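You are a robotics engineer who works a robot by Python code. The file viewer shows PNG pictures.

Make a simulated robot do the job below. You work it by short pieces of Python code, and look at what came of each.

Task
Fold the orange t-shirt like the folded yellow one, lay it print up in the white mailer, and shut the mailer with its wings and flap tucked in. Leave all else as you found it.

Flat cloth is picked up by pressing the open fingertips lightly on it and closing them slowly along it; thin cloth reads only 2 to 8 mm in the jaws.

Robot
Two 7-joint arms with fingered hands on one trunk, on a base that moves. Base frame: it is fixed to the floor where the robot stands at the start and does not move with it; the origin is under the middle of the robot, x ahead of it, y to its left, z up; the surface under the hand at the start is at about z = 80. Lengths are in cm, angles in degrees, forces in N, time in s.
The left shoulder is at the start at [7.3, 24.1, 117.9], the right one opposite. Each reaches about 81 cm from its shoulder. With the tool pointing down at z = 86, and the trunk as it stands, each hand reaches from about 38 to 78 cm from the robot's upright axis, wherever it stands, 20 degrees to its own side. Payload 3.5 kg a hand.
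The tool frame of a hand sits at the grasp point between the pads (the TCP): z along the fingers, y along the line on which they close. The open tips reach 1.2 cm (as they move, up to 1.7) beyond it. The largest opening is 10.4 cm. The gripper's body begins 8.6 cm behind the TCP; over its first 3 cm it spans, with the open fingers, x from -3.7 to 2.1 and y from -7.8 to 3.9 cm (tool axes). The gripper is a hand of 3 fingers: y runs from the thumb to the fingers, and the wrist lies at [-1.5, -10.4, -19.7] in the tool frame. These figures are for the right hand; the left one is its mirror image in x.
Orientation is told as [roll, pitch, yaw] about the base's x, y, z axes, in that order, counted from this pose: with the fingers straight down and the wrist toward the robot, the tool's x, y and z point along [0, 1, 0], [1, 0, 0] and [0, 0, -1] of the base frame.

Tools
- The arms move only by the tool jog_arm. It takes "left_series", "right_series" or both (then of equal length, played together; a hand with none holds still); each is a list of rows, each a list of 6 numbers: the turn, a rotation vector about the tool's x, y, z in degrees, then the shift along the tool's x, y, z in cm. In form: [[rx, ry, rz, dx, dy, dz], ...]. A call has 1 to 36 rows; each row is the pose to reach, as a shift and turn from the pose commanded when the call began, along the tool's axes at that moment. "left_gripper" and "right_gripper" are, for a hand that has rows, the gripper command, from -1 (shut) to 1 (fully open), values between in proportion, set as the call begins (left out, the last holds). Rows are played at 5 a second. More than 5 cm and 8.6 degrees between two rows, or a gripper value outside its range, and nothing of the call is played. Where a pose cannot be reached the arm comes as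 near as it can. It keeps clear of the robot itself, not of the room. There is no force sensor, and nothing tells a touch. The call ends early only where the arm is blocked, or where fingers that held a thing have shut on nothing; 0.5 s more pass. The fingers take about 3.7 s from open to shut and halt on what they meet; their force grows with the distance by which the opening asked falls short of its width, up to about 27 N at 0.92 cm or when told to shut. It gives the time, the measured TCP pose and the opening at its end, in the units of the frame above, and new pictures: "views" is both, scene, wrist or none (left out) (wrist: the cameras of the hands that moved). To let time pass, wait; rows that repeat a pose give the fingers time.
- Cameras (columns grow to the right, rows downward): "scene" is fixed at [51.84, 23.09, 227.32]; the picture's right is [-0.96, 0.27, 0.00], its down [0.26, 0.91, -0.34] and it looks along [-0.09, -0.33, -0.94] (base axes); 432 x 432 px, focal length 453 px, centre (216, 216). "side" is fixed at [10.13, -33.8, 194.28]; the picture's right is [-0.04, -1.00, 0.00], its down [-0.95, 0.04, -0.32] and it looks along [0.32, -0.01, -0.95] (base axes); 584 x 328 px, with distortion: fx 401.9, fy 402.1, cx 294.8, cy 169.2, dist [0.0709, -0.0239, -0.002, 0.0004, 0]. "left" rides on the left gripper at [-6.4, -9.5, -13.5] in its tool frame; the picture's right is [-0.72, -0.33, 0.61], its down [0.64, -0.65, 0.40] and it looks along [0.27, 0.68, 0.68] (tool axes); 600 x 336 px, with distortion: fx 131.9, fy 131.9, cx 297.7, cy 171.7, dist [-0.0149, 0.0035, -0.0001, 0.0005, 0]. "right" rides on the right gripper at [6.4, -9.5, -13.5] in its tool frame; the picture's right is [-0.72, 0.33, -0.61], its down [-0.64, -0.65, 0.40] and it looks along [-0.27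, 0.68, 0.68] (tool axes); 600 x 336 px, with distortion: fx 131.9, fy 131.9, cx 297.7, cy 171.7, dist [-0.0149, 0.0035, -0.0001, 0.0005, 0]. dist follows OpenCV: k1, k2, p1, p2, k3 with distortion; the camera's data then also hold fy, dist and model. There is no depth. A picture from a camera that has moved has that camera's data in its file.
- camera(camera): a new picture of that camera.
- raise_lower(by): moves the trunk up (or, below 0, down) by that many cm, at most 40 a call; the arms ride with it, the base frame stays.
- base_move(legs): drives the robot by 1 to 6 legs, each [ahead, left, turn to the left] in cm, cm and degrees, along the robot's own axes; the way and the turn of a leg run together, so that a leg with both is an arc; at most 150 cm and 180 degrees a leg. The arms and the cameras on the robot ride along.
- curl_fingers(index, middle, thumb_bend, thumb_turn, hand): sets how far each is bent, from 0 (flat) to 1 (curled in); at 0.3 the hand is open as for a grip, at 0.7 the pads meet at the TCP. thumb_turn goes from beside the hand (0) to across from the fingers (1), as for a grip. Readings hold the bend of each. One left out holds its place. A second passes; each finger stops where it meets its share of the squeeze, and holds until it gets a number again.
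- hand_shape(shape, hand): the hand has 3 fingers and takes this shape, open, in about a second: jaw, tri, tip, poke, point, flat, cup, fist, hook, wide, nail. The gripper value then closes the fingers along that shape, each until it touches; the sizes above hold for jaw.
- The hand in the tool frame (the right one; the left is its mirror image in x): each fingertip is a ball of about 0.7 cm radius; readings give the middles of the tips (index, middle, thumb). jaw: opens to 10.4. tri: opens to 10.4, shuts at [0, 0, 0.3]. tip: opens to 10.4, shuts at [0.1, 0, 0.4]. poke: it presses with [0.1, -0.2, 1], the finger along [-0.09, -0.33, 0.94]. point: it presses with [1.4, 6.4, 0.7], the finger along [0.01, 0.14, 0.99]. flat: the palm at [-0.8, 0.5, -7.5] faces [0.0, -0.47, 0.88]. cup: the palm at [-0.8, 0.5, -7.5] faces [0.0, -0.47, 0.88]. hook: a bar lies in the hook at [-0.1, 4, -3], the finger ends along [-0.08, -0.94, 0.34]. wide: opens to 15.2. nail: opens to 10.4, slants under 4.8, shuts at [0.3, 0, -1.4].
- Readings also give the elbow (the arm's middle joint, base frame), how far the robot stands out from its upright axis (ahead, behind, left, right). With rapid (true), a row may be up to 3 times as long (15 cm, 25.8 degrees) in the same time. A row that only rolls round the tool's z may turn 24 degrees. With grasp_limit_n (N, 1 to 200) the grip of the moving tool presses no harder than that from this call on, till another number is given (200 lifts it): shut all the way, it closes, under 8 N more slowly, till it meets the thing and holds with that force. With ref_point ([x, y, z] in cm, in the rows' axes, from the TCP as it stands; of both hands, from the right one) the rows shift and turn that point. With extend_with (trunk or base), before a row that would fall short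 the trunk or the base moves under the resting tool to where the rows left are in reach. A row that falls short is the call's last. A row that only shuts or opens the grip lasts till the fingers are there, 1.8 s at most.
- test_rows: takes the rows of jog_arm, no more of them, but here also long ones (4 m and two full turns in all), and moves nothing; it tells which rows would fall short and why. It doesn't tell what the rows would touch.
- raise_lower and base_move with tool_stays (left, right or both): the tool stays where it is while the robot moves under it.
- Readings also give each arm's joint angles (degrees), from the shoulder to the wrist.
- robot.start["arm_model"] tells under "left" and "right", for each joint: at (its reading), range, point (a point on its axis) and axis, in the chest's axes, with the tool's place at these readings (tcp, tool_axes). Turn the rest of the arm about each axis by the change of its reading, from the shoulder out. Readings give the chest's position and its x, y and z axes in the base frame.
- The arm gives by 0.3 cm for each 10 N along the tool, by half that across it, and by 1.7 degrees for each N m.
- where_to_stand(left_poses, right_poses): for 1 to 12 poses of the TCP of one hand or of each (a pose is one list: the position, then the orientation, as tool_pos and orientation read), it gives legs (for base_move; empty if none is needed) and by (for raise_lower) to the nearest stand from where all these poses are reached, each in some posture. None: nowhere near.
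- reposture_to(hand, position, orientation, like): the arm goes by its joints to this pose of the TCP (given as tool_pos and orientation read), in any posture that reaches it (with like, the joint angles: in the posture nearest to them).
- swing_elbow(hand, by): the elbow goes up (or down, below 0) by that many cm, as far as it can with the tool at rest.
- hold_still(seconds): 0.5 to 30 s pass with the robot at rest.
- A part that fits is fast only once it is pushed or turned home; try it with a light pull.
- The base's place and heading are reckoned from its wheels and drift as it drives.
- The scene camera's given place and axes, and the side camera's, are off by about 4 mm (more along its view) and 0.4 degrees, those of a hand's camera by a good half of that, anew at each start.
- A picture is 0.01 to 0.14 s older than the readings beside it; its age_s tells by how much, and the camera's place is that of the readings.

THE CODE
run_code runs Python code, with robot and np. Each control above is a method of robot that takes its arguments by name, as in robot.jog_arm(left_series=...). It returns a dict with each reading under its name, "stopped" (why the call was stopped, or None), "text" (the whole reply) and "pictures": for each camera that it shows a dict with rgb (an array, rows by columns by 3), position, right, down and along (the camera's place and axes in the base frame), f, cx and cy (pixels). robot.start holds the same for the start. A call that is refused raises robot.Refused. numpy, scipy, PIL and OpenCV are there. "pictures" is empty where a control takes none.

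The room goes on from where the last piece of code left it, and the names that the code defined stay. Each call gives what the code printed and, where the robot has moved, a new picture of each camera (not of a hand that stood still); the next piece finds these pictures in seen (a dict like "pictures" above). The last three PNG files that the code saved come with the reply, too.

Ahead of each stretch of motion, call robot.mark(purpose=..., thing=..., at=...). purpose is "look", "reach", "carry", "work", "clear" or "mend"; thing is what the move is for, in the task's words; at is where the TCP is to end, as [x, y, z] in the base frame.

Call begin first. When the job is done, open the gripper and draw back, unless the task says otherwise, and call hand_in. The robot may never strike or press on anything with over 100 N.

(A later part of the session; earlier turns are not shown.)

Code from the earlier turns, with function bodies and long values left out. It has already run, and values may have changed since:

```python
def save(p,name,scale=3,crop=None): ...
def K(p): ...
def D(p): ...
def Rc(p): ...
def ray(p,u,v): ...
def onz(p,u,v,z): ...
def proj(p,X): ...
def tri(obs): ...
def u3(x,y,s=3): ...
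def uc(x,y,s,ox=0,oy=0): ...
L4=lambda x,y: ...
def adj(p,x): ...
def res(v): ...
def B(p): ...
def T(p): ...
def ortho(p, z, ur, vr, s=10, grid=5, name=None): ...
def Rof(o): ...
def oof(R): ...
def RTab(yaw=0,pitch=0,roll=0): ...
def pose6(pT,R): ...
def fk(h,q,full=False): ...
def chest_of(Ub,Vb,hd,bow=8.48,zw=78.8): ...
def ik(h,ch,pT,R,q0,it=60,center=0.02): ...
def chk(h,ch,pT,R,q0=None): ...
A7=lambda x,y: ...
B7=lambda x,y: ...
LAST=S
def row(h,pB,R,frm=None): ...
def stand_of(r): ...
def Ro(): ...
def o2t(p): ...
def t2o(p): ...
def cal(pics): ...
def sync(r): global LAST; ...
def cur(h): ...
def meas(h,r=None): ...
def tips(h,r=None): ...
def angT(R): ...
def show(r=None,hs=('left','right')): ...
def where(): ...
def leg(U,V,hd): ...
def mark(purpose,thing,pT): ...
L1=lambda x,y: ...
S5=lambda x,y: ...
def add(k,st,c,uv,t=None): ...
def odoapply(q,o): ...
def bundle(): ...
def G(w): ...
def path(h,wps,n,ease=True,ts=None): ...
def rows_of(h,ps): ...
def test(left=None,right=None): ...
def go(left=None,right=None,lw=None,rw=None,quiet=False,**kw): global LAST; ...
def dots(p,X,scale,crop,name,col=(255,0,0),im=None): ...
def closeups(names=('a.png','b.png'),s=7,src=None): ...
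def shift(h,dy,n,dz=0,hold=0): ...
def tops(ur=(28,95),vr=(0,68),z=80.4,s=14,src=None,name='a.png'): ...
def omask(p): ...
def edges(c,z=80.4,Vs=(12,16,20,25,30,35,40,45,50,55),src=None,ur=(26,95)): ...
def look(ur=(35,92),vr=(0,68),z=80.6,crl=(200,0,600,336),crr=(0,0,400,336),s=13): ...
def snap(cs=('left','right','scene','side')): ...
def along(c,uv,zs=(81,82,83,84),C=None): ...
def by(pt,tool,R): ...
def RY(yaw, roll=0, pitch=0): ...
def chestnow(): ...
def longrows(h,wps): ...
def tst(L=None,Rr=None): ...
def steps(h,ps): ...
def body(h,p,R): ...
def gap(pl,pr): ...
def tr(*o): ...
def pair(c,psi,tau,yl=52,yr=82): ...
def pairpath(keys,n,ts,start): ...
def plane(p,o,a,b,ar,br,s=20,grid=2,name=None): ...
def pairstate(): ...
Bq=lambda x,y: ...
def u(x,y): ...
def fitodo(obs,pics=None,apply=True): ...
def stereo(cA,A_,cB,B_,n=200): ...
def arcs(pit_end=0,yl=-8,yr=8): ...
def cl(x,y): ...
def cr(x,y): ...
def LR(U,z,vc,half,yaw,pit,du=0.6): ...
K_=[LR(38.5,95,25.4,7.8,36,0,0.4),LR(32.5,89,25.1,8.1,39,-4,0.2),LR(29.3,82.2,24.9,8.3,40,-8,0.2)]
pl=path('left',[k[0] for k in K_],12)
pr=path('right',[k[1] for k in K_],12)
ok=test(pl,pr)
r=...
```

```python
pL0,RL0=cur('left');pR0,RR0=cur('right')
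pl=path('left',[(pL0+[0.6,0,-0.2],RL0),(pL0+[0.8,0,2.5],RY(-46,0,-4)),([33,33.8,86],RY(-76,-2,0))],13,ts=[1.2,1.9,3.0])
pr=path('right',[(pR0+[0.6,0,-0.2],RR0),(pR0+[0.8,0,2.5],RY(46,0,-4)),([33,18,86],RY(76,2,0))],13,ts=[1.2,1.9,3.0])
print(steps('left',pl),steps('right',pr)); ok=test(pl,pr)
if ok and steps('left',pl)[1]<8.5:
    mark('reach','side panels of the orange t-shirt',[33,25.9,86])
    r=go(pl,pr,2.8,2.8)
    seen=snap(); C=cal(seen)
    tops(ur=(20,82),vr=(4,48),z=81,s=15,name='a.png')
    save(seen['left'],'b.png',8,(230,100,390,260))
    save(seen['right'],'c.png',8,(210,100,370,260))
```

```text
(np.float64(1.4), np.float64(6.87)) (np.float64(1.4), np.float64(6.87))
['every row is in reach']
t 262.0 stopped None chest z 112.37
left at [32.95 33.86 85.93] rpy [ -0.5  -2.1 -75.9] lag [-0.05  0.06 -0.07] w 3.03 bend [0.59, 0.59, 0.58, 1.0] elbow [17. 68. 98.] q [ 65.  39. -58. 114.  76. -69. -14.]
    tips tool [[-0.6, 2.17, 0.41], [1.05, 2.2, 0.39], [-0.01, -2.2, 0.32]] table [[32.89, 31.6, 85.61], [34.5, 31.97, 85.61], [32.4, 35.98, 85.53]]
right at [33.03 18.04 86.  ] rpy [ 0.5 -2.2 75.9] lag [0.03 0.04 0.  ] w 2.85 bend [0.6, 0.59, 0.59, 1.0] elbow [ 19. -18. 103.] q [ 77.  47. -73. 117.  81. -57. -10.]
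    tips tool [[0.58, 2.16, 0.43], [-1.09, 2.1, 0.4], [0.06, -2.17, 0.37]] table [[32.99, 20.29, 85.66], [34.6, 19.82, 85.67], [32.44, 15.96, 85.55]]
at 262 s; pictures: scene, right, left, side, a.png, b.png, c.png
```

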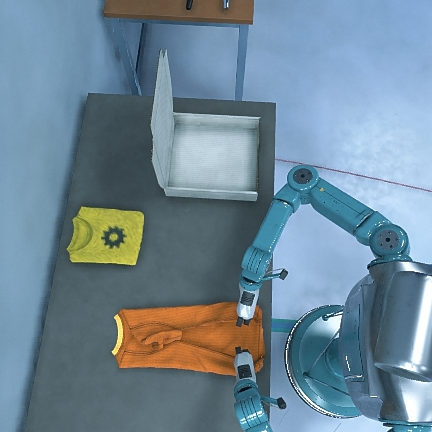

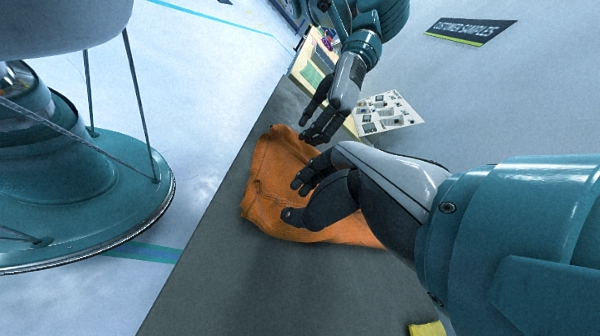

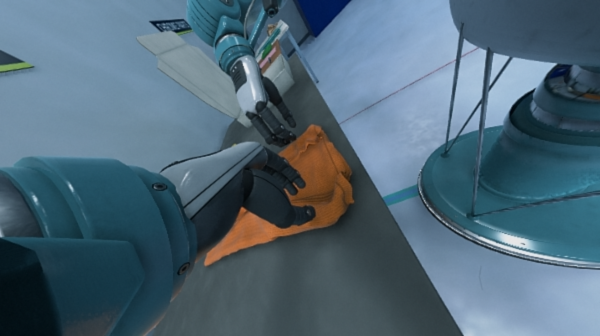

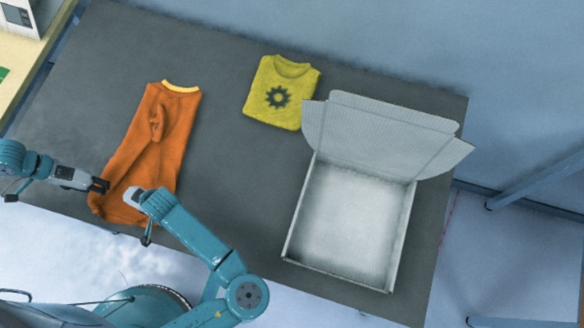

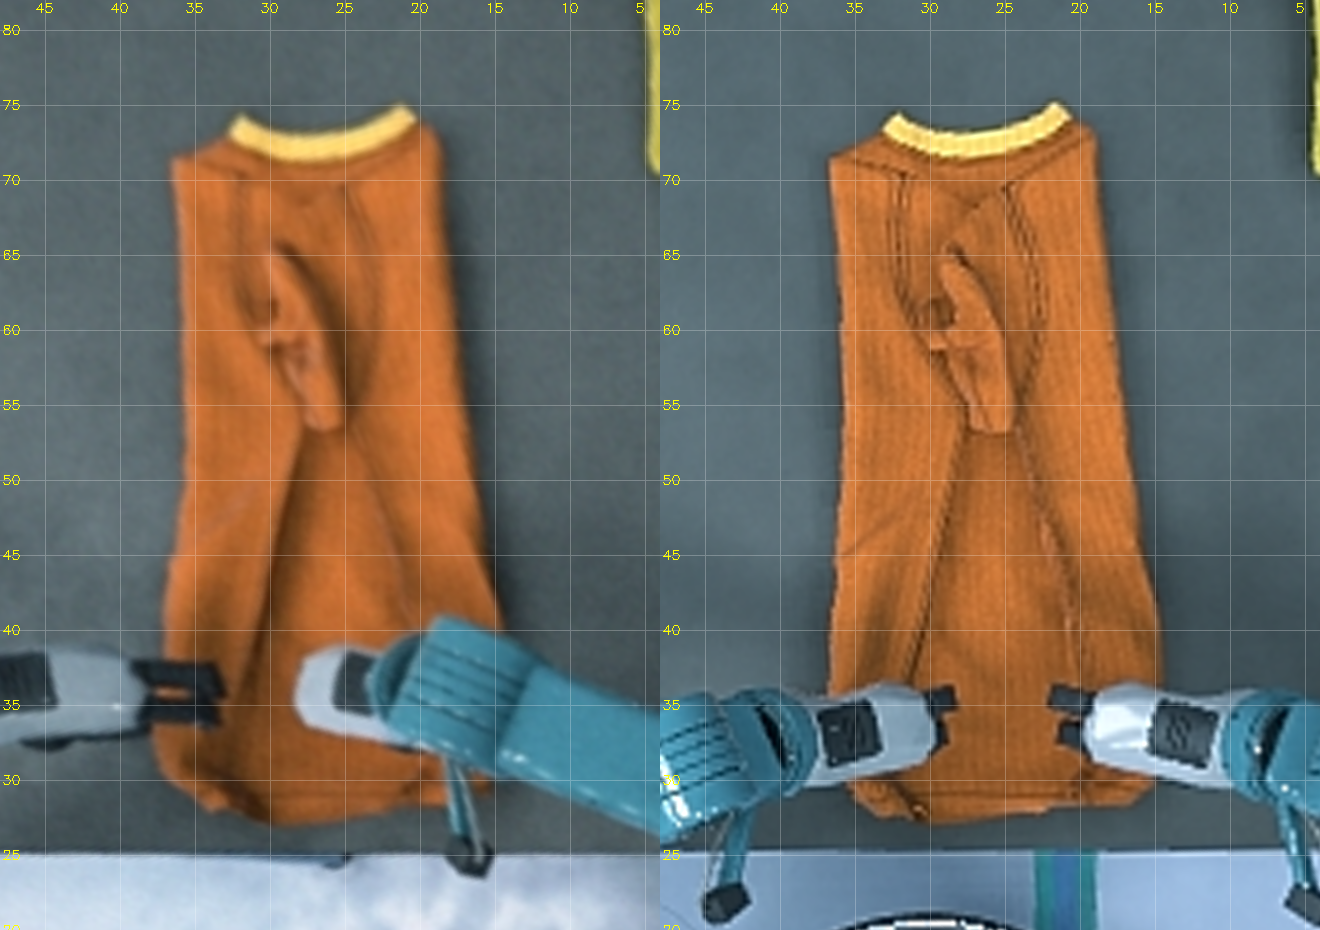

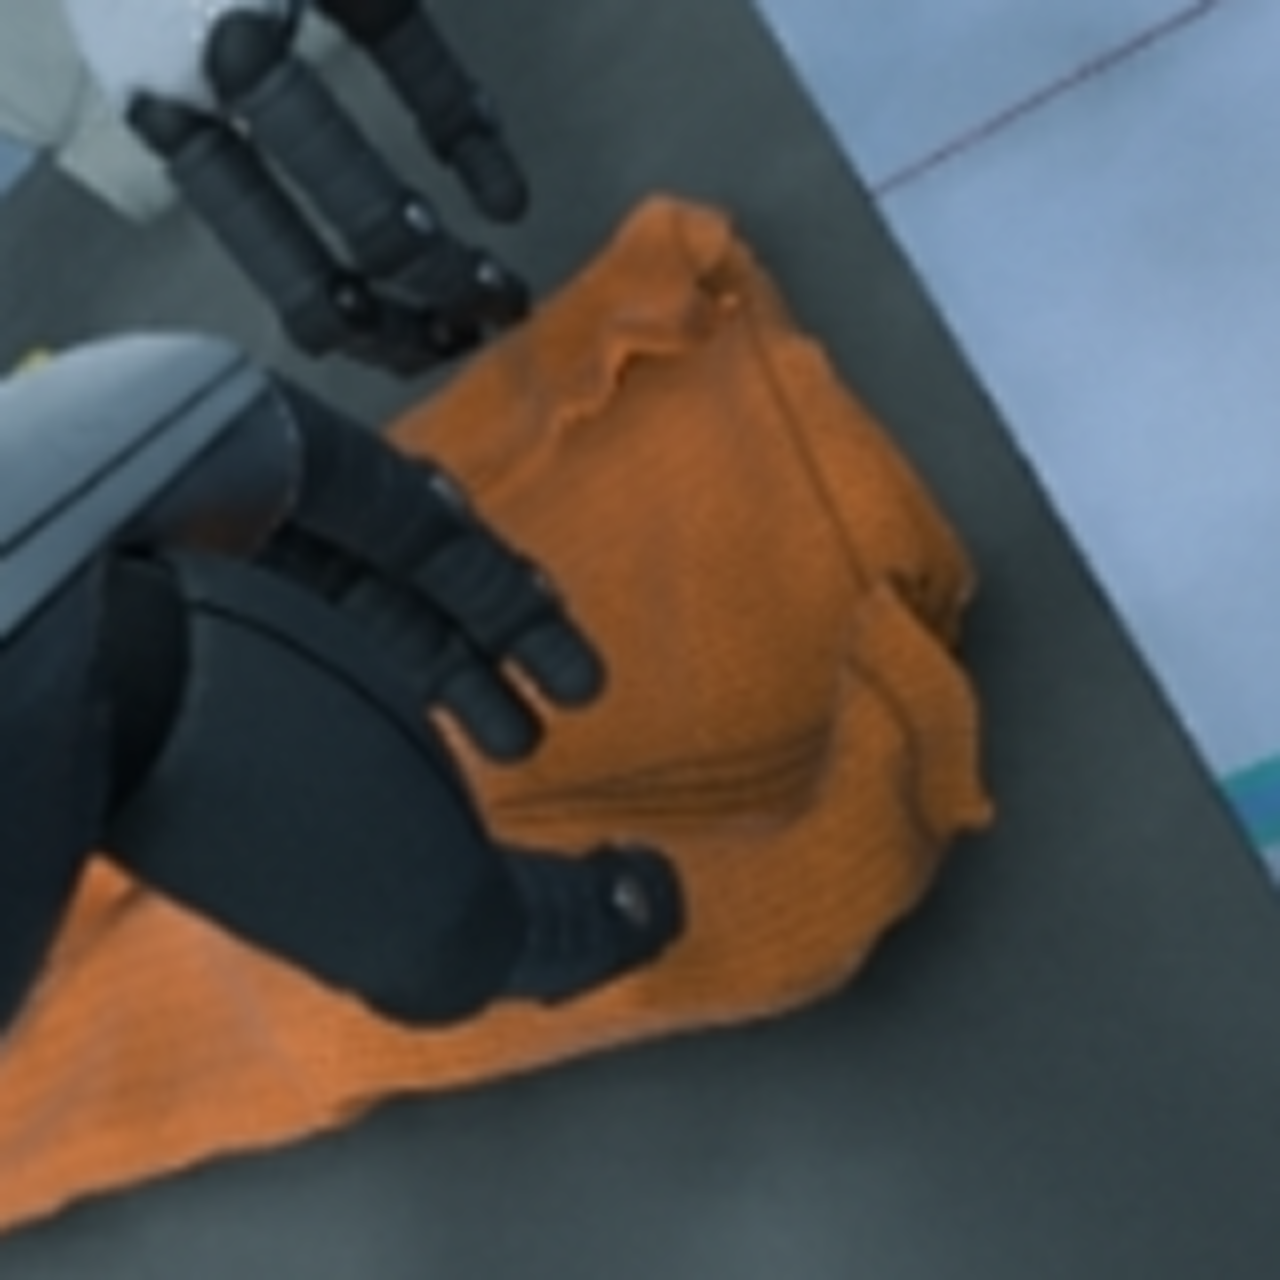

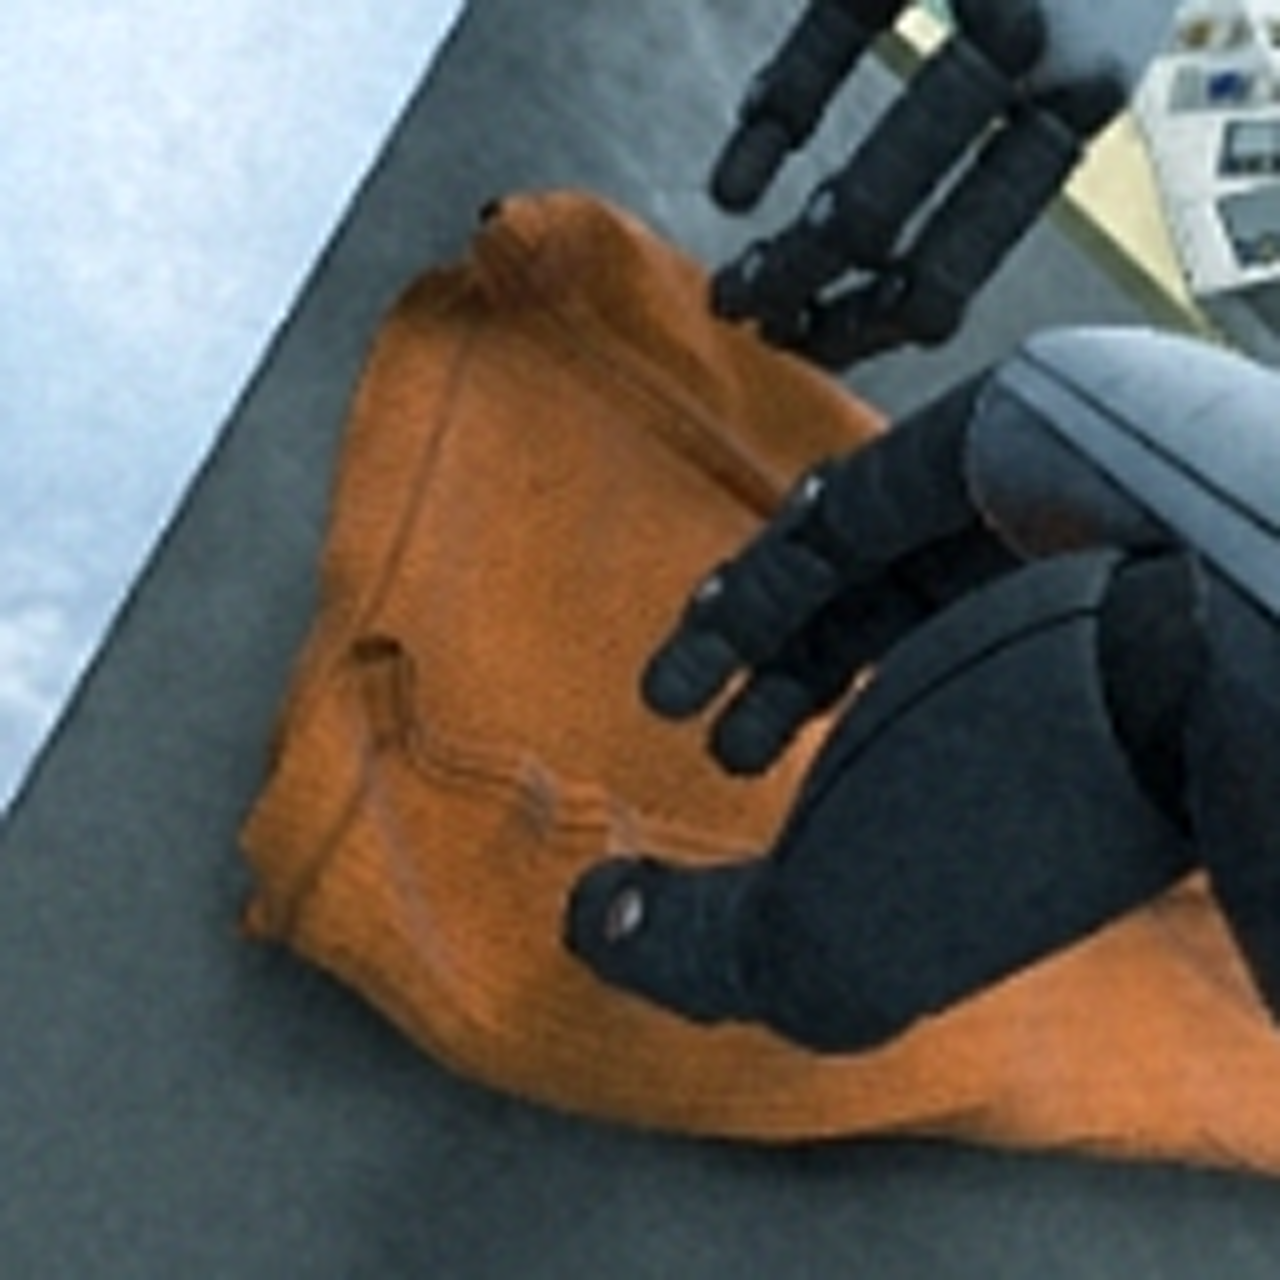

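```python
def cl(x,y): return uc(x,y,8,230,100)
def cr(x,y): return uc(x,y,8,210,100)
print('R bump',tr(('left',cl(625,358)),('right',cr(535,765))))
for uv in [cl(810,738),cl(650,770),cl(500,802)]: along('left',uv,(80.5,81,81.5),C=C)
for uv in [cr(430,740),cr(600,795),cr(760,835)]: along('right',uv,(80.5,81,81.5),C=C)
RLp_=RY(-78,-1,0);RRp_=RY(76,1,0)
mark('reach','side panels of the orange t-shirt',[32.3,25.8,81.7])
r=go(path('left',[([32.3,32.4,81.68],RLp_)],5),path('right',[([32.3,19.0,81.62],RRp_)],5))
r=go(path('left',[([32.4,31.7,81.68],RLp_)],7,ease=False),path('right',[([32.4,19.7,81.62],RRp_)],7,ease=False),0,0)
mark('work','side panels of the orange t-shirt',[32.3,25.8,87])
r=go(path('left',[([32.3,31.9,86.8],RY(-78,-8,0))],7),path('right',[([32.3,19.7,86.8],RY(76,8,0))],7))
seen=snap(); C=cal(seen)
tops(ur=(20,82),vr=(4,48),z=81,s=15,name='a.png')
save(seen['left'],'b.png',7,(210,100,400,290))
save(seen['right'],'c.png',7,(200,100,390,290))
```

```text
R bump (array([32.39, 19.62, 81.56]), [0.23, 0.23])
left [330.8 191.8] [[30.8, 31.9, 80.5], [30.6, 32.1, 81.0], [30.4, 32.4, 81.5]]
left [310.8 195.8] [[34.5, 31.0, 80.5], [34.2, 31.3, 81.0], [34.0, 31.6, 81.5]]
left [292.1 199.8] [[38.8, 30.0, 80.5], [38.4, 30.3, 81.0], [38.0, 30.7, 81.5]]
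right [263.3 192.1] [[30.8, 19.8, 80.5], [30.6, 19.5, 81.0], [30.4, 19.3, 81.5]]
right [284.6 198.9] [[34.8, 20.3, 80.5], [34.6, 20.0, 81.0], [34.3, 19.7, 81.5]]
right [304.6 203.9] [[39.4, 21.1, 80.5], [39.0, 20.8, 81.0], [38.6, 20.5, 81.5]]
t 263.5 stopped None chest z 112.37
left at [32.3  32.46 81.63] rpy [  0.   -1.1 -77.9] lag [ 0.    0.06 -0.05] w 3.03 bend [0.59, 0.59, 0.58, 1.0] elbow [16. 66. 96.] q [ 61.  37. -61. 112.  72. -66. -17.]
    tips tool [[-0.6, 2.17, 0.41], [1.05, 2.2, 0.39], [-0.01, -2.2, 0.32]] table [[32.17, 30.21, 81.26], [33.79, 30.52, 81.28], [31.84, 34.6, 81.27]]
right at [32.32 19.   81.67] rpy [ 0.2 -1.2 75.9] lag [0.02 0.   0.05] w 2.88 bend [0.6, 0.59, 0.59, 1.0] elbow [ 19. -17. 101.] q [ 72.  45. -76. 116.  74. -54.  -8.]
    tips tool [[0.58, 2.16, 0.43], [-1.09, 2.1, 0.4], [0.06, -2.17, 0.37]] table [[32.28, 21.25, 81.29], [33.89, 20.78, 81.31], [31.73, 16.92, 81.25]]
t 265.6 stopped None chest z 112.37
left at [32.39 31.75 81.61] rpy [  0.   -1.1 -77.9] lag [-0.01  0.05 -0.07] w 0.57 bend [0.68, 0.71, 0.69, 1.0] elbow [17. 66. 96.] q [ 62.  35. -61. 111.  71. -66. -16.]
    tips tool [[-0.09, 1.0, 0.24], [1.04, 0.55, 0.24], [-0.08, -0.4, -0.06]] table [[32.51, 30.75, 81.39], [33.52, 31.42, 81.38], [32.23, 32.12, 81.66]]
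right at [32.35 19.71 81.69] rpy [ 0.3 -1.2 75.9] lag [-0.05  0.01  0.07] w 0.0 bend [0.7, 0.71, 0.7, 1.0] elbow [ 19. -16. 101.] q [ 73.  44. -76. 115.  73. -54.  -7.]
    tips tool [[0.26, 0.33, 0.38], [-1.11, 0.18, 0.51], [-0.26, -0.98, 0.35]] table [[32.18, 20.1, 81.32], [33.47, 19.62, 81.18], [32.37, 18.7, 81.32]]
t 267.6 stopped None chest z 112.37
left at [32.32 31.98 86.71] rpy [ -1.6  -7.8 -77.7] lag [ 0.02  0.08 -0.09] w 0.24 bend [0.68, 0.72, 0.7, 1.0] elbow [16. 67. 97.] q [ 62.  39. -56. 115.  79. -65. -17.]
    tips tool [[-0.63, 0.94, 0.37], [1.07, 0.06, 0.15], [-0.41, -0.44, 0.11]] table [[31.9, 30.88, 86.49], [33.38, 32.12, 86.54], [31.83, 32.3, 86.55]]
right at [32.3  19.72 86.77] rpy [ 1.8 -7.6 75.8] lag [-0.    0.02 -0.03] w 0.0 bend [0.7, 0.71, 0.7, 1.0] elbow [ 18. -18. 102.] q [ 74.  48. -71. 119.  81. -53. -10.]
    tips tool [[0.77, 0.21, 0.4], [-1.05, 0.24, 0.48], [-0.11, -0.9, 0.34]] table [[31.6, 20.16, 86.43], [33.37, 19.76, 86.29], [32.18, 18.87, 86.31]]
at 269 s; pictures: scene, right, left, side, a.png, b.png, c.png
```

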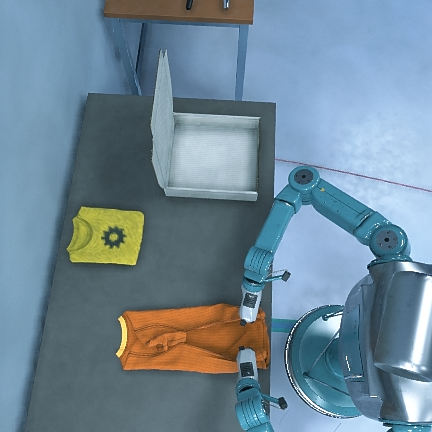

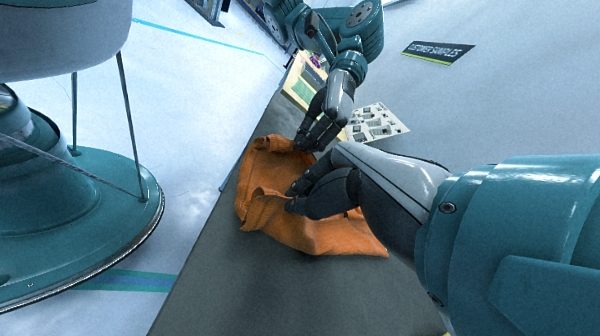

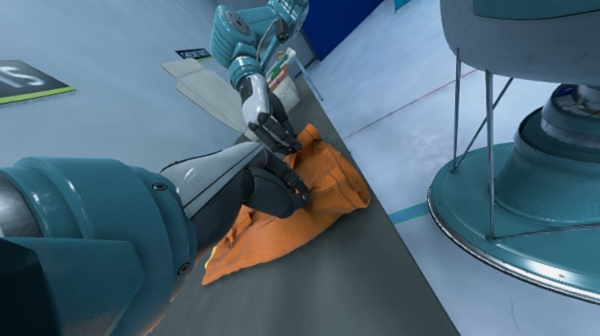

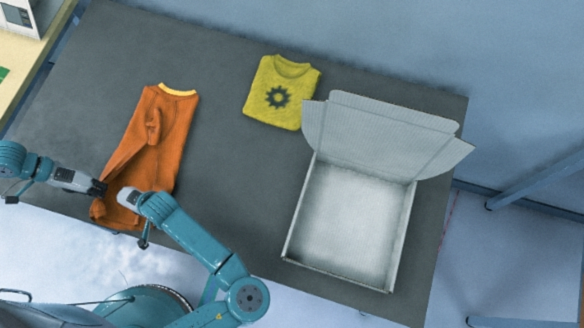

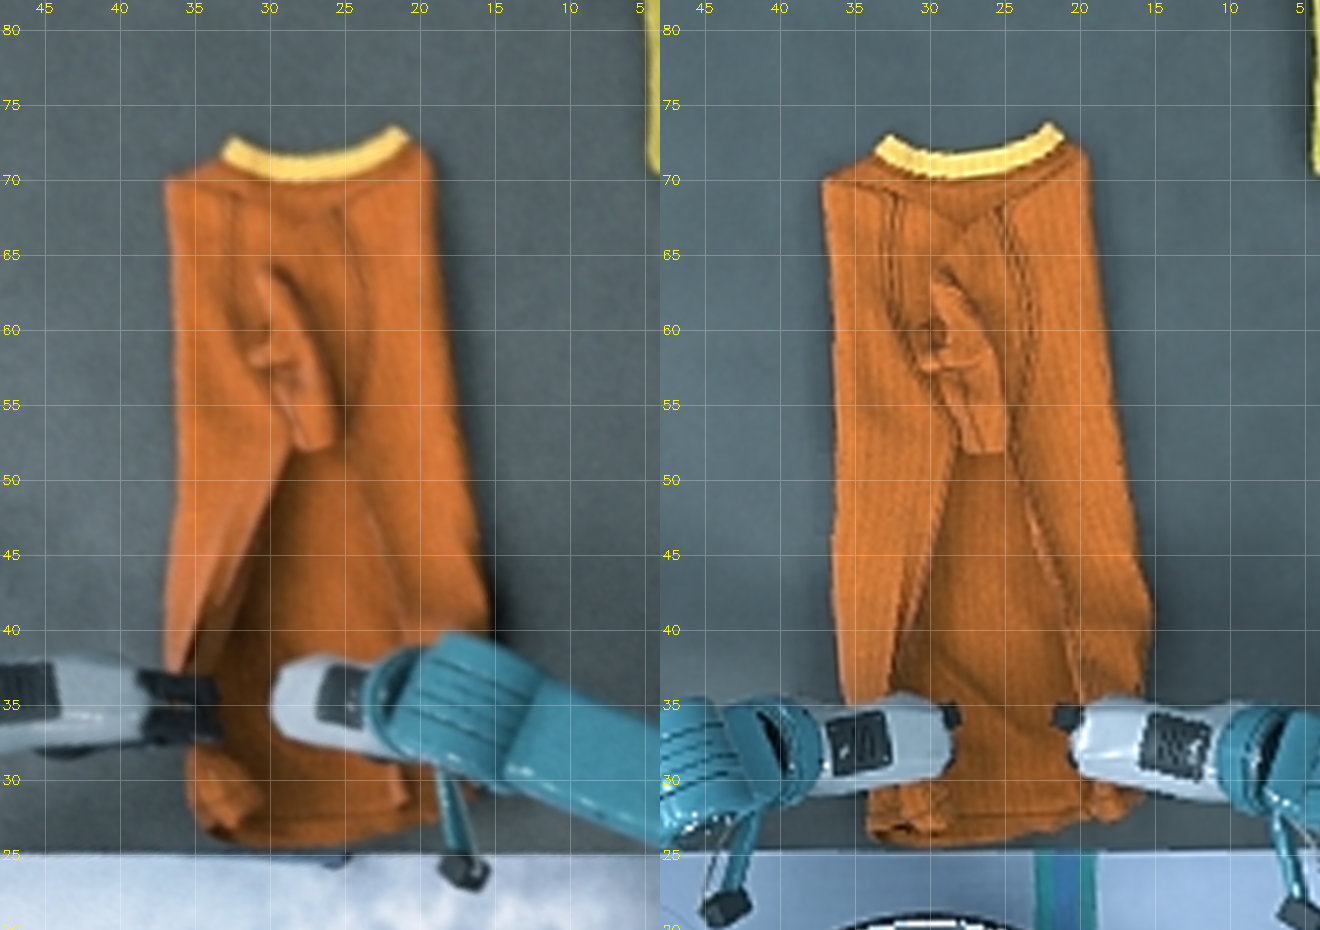

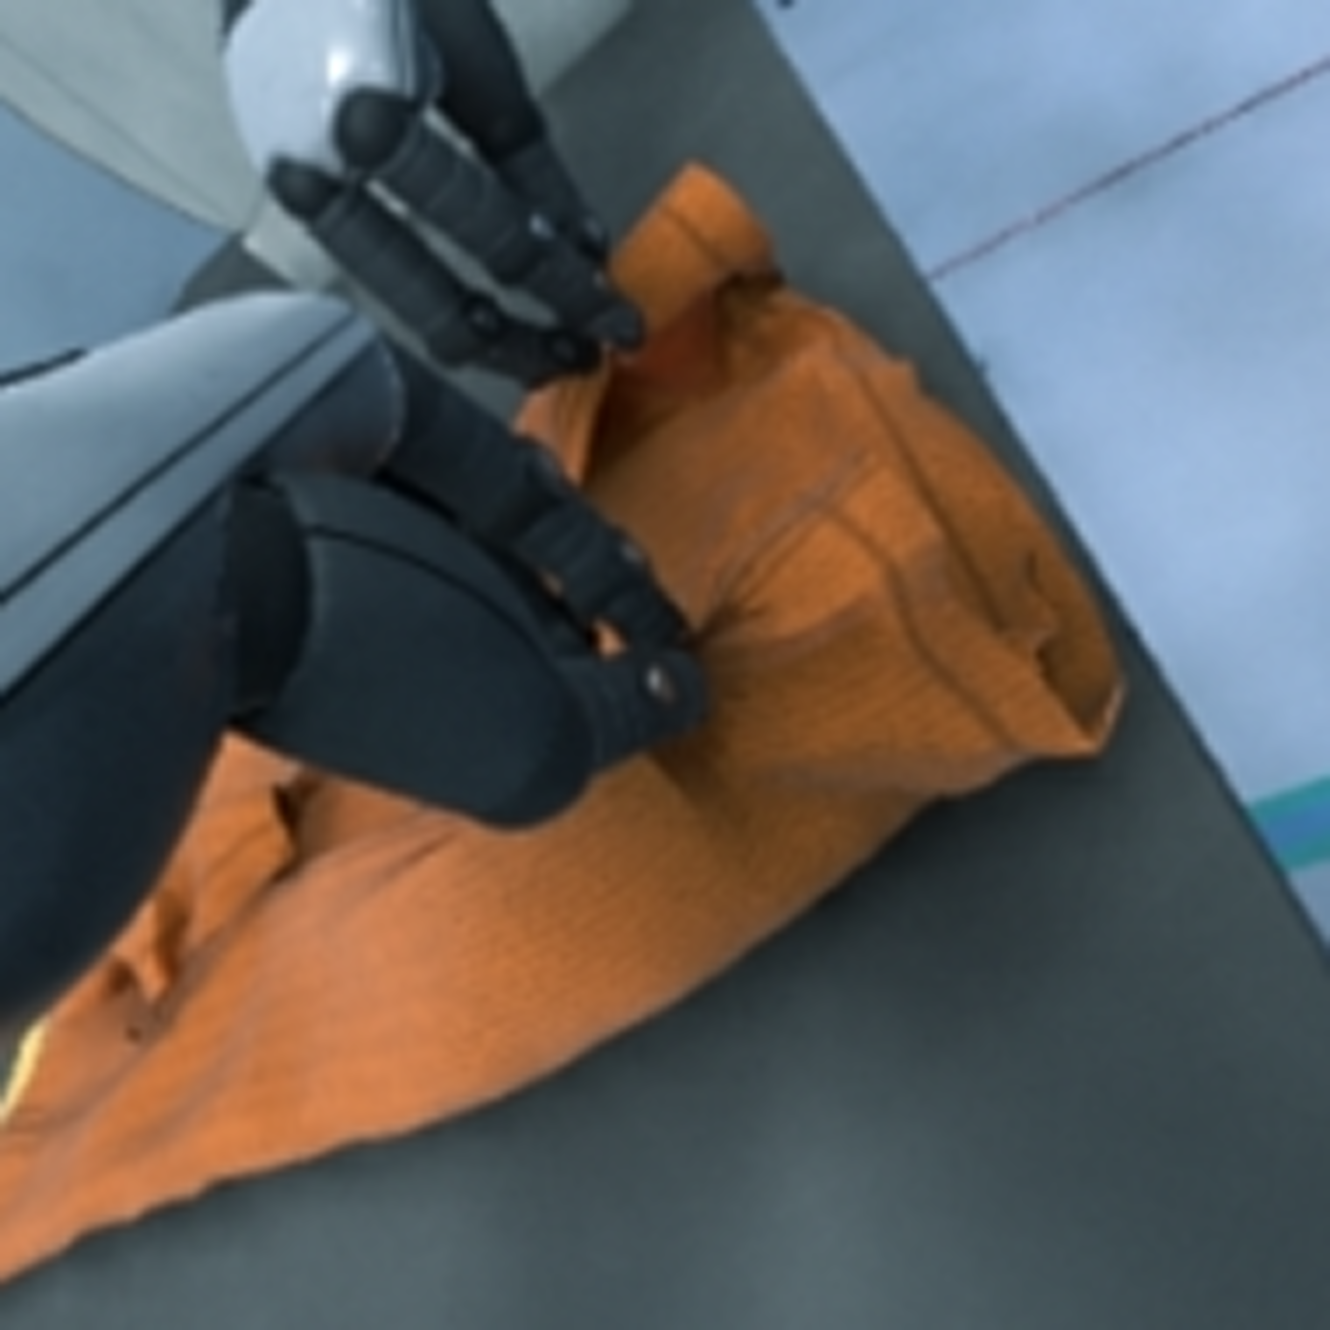

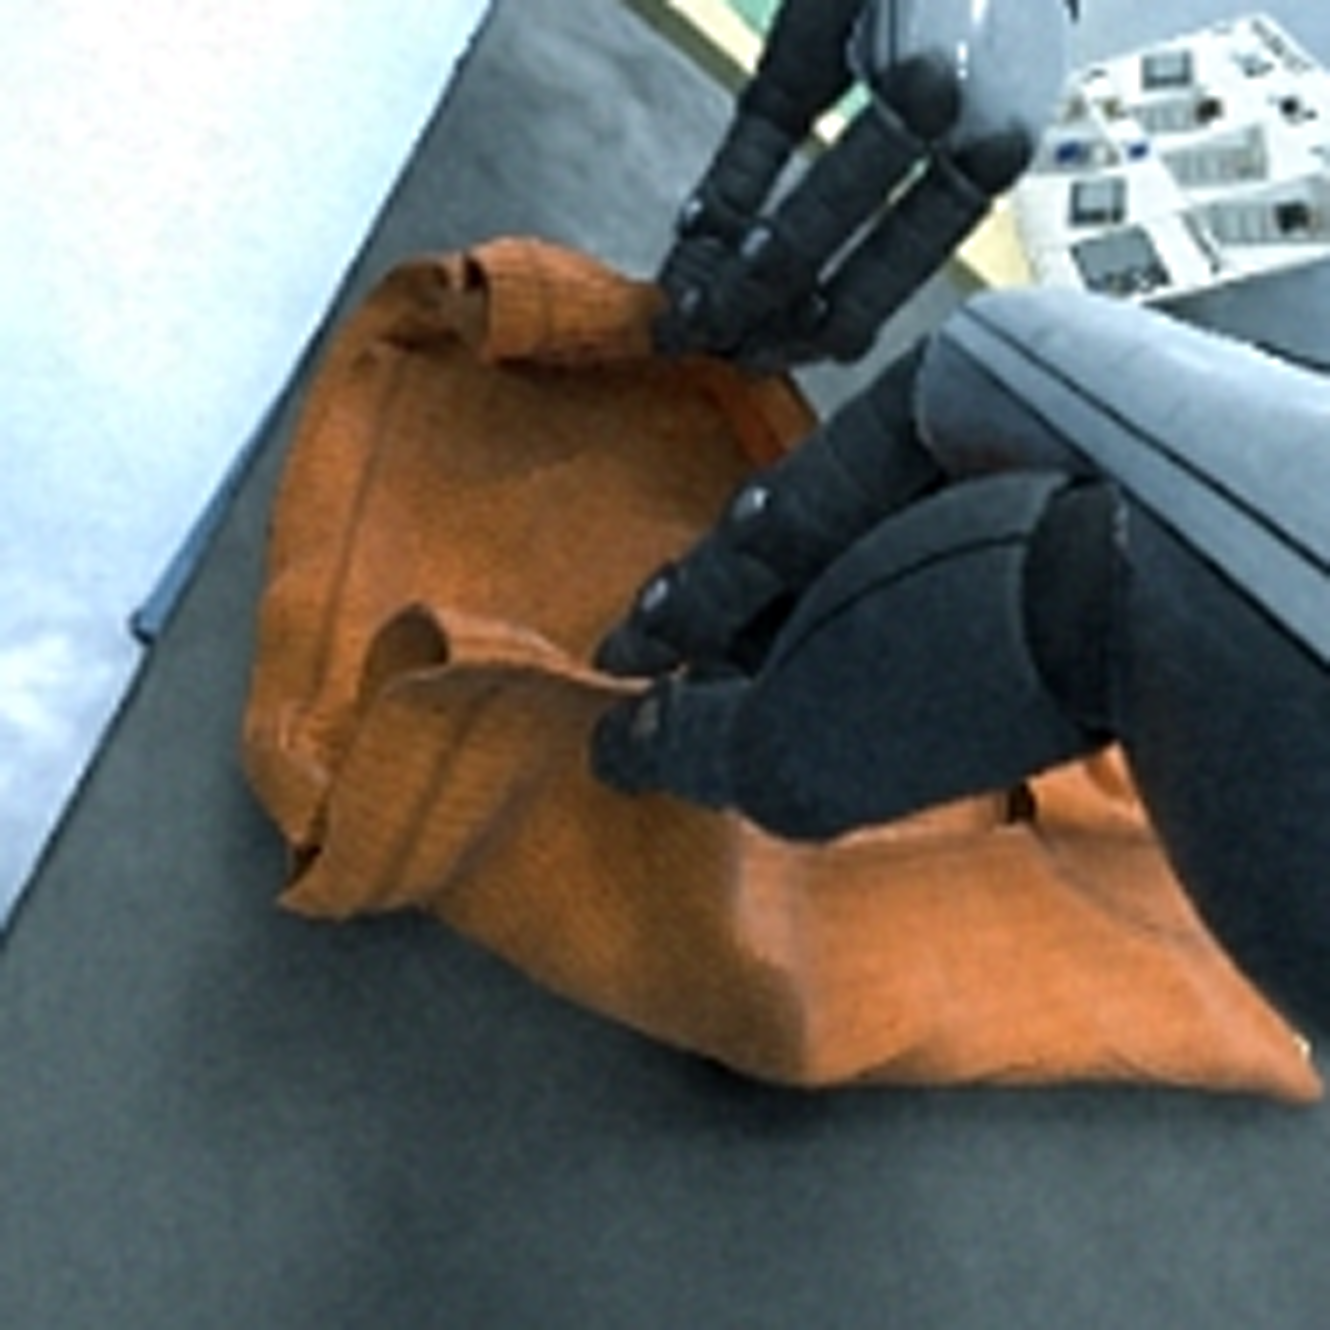

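```python
pl=path('left',[([32.2,29.7,85.6],RY(-78,-22,0)),([32.0,28.7,82.9],RY(-78,-28,0))],9)
pr=path('right',[([32.2,21.9,85.6],RY(76,22,0)),([32.0,22.7,82.9],RY(76,28,0))],9)
print(steps('left',pl),steps('right',pr)); ok=test(pl,pr); print(gap(pl,pr))
if ok:
    mark('work','side panels of the orange t-shirt',[32,25.7,82.9])
    r=go(pl,pr)
    seen=snap(); C=cal(seen)
    tops(ur=(20,82),vr=(4,48),z=81,s=15,name='a.png')
    save(seen['left'],'b.png',7,(200,110,390,300))
    save(seen['right'],'c.png',7,(210,110,400,300))
```

```text
(np.float64(1.11), np.float64(2.77)) (np.float64(1.09), np.float64(2.77))
['every row is in reach']
[3.3 2.9 2.5 2.  1.5 1.  0.6 0.3 0.1]
t 270.8 stopped None chest z 112.27
left at [32.   28.75 82.81] rpy [ -6.3 -27.4 -76.4] lag [ 0.    0.05 -0.09] w 0.24 bend [0.67, 0.72, 0.7, 1.0] elbow [12. 67. 92.] q [ 46.  38. -50. 108.  91. -47. -39.]
    tips tool [[-0.63, 0.94, 0.37], [1.07, 0.06, 0.15], [-0.41, -0.44, 0.11]] table [[31.58, 27.65, 82.98], [33.06, 28.83, 82.6], [31.51, 29.0, 82.55]]
right at [31.98 22.67 82.87] rpy [  7.2 -27.   74.2] lag [-0.02 -0.03 -0.03] w 0.0 bend [0.7, 0.71, 0.7, 1.0] elbow [ 15. -19.  97.] q [ 58.  49. -68. 112.  98. -32. -36.]
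    tips tool [[0.77, 0.21, 0.4], [-1.05, 0.24, 0.48], [-0.11, -0.9, 0.34]] table [[31.28, 23.21, 82.7], [33.06, 22.88, 82.44], [31.87, 22.04, 82.15]]
at 271 s; pictures: scene, right, left, side, a.png, b.png, c.png
```

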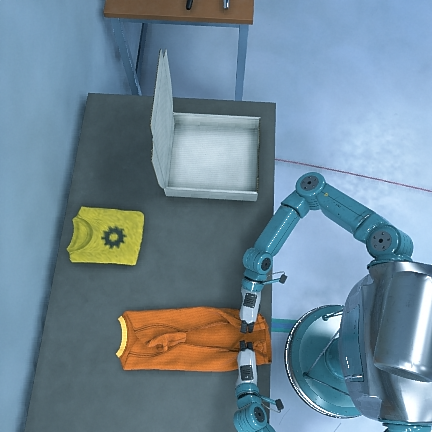

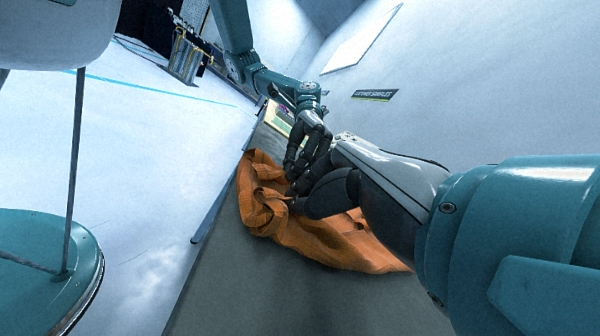

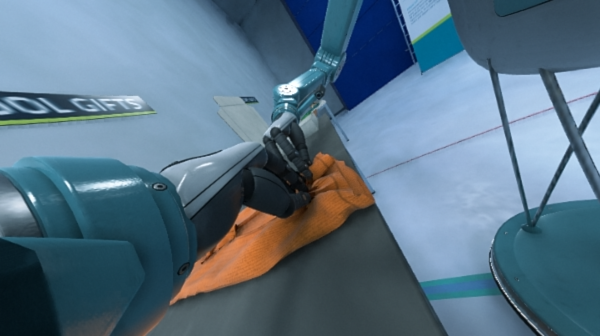

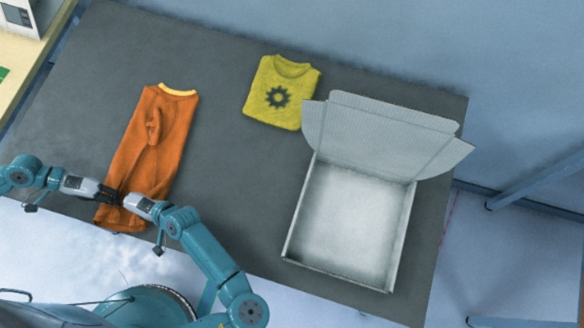

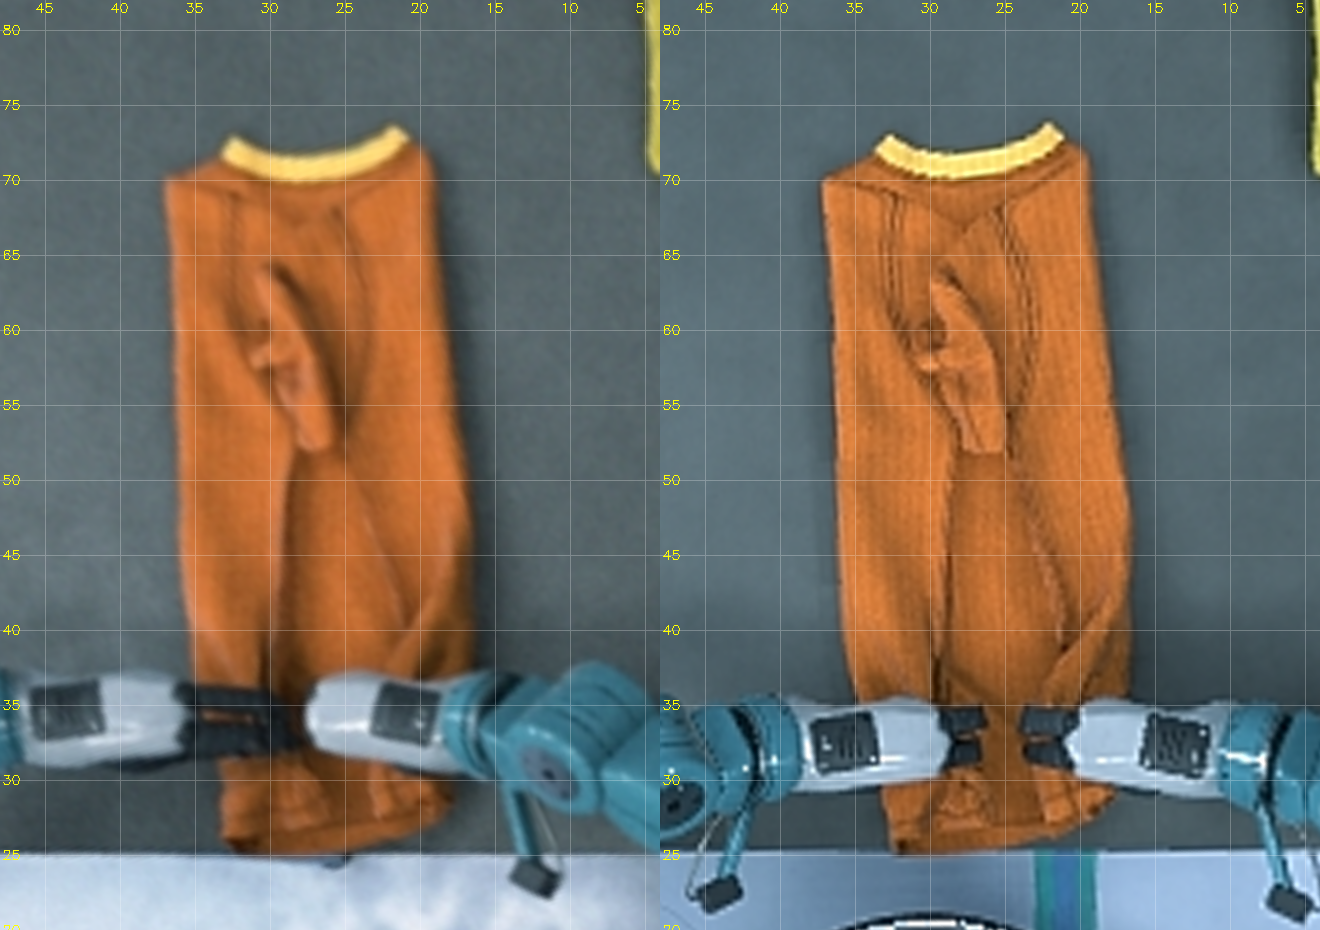

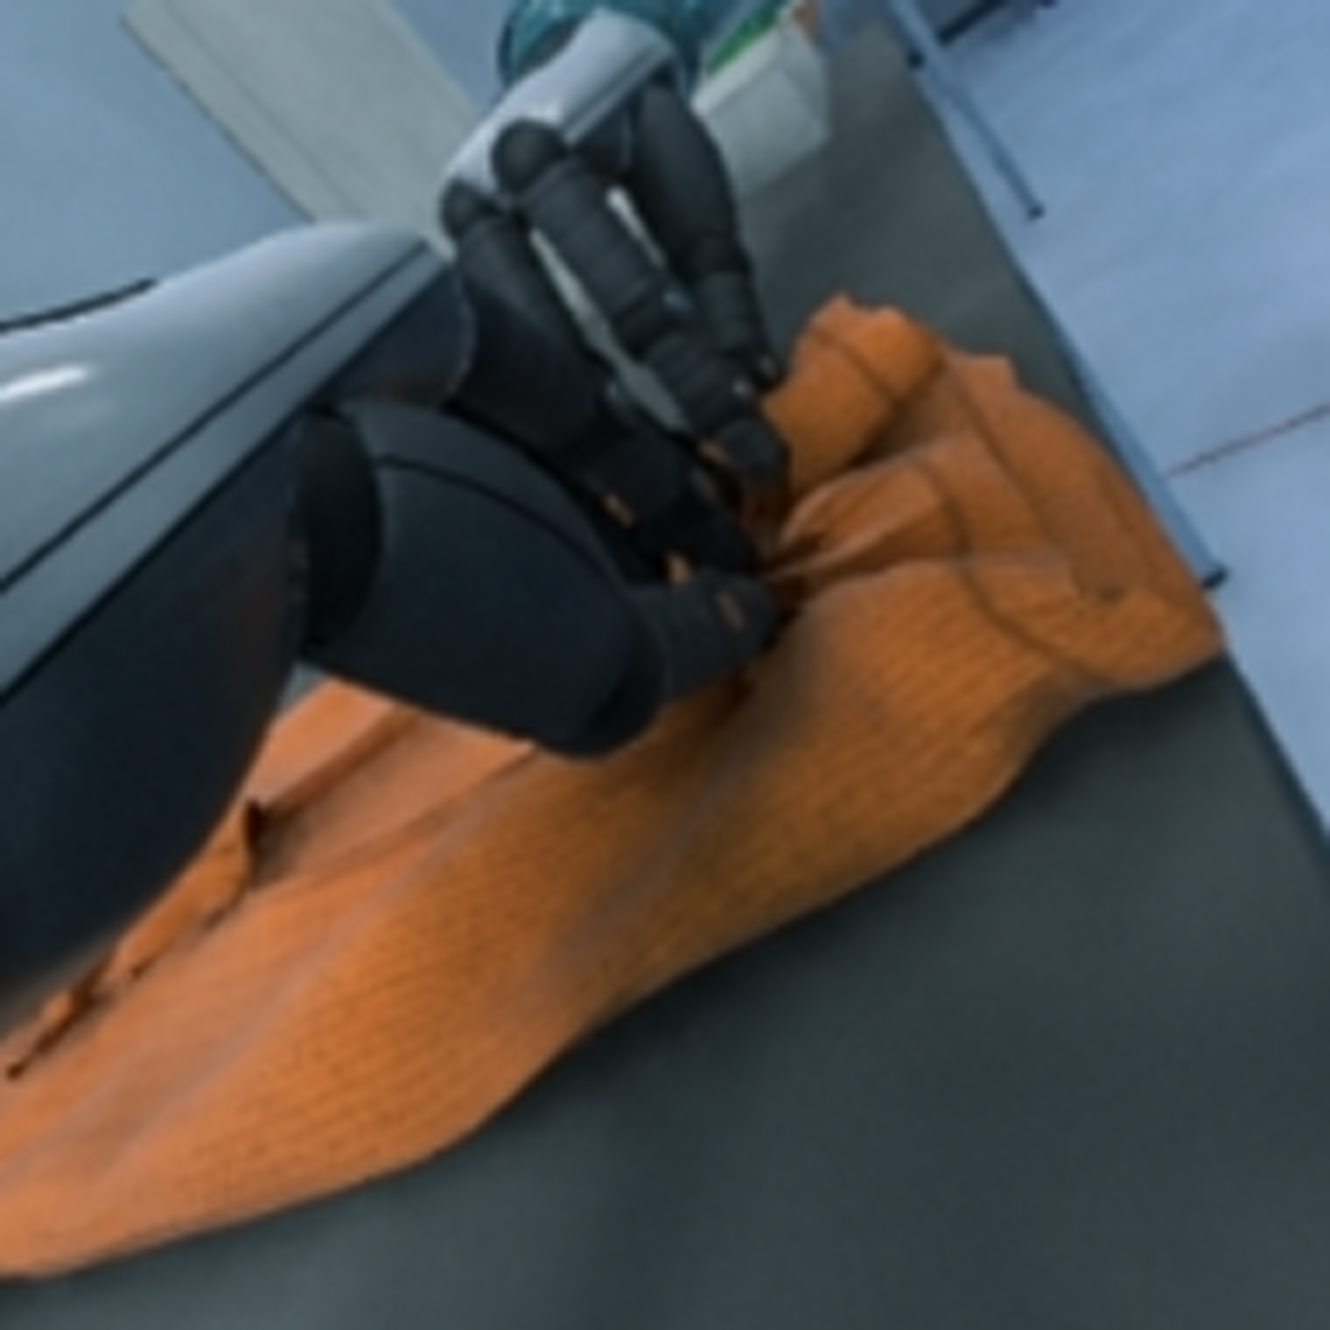

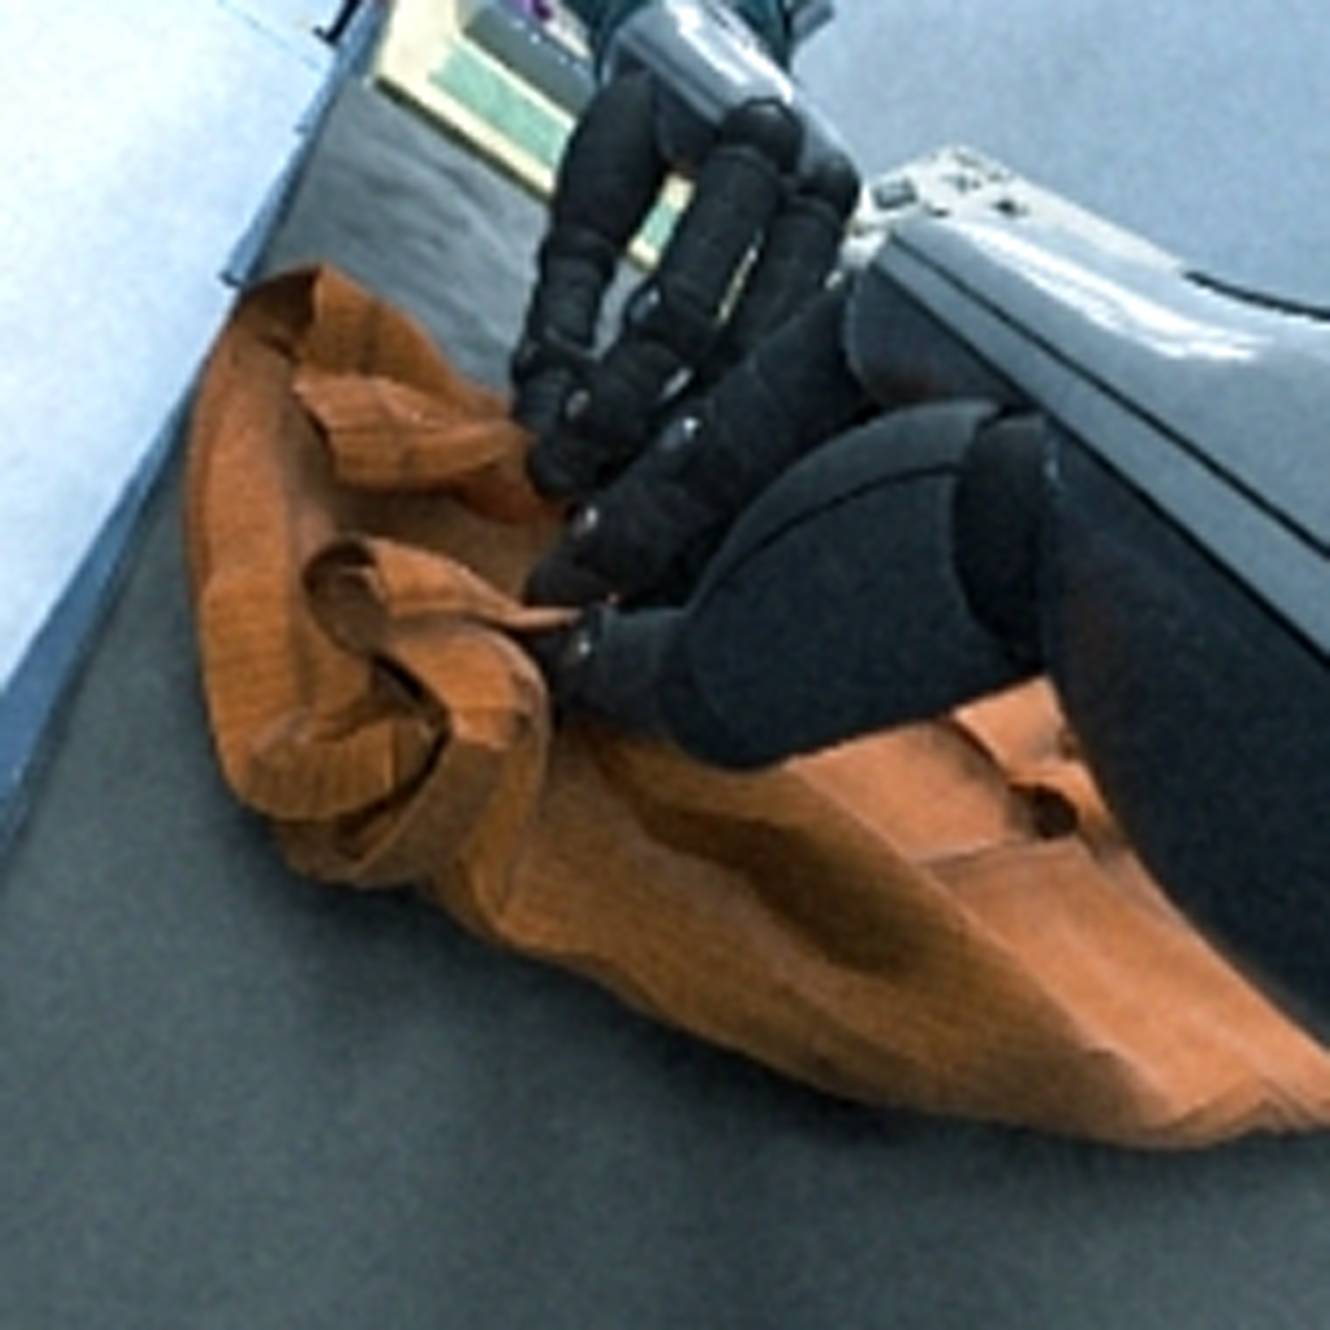

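```python
seen=snap(); C=cal(seen)
show()
tops((15,85),(5,50),81,10,name='tops.png')
save(seen['left'],'L.png',2); save(seen['right'],'R.png',2)
```

```text
t 270.8 stopped None chest z 112.27
left at [32.   28.75 82.81] rpy [ -6.3 -27.4 -76.4] lag [ 0.    0.05 -0.09] w 0.24 bend [0.67, 0.72, 0.7, 1.0] elbow [12. 67. 92.] q [ 46.  38. -50. 108.  91. -47. -39.]
    tips tool [[-0.63, 0.94, 0.37], [1.07, 0.06, 0.15], [-0.41, -0.44, 0.11]] table [[31.58, 27.65, 82.98], [33.06, 28.83, 82.6], [31.51, 29.0, 82.55]]
right at [31.98 22.67 82.87] rpy [  7.2 -27.   74.2] lag [-0.02 -0.03 -0.03] w 0.0 bend [0.7, 0.71, 0.7, 1.0] elbow [ 15. -19.  97.] q [ 58.  49. -68. 112.  98. -32. -36.]
    tips tool [[0.77, 0.21, 0.4], [-1.05, 0.24, 0.48], [-0.11, -0.9, 0.34]] table [[31.28, 23.21, 82.7], [33.06, 22.88, 82.44], [31.87, 22.04, 82.15]]
at 271 s; pictures: tops.png, L.png, R.png
```

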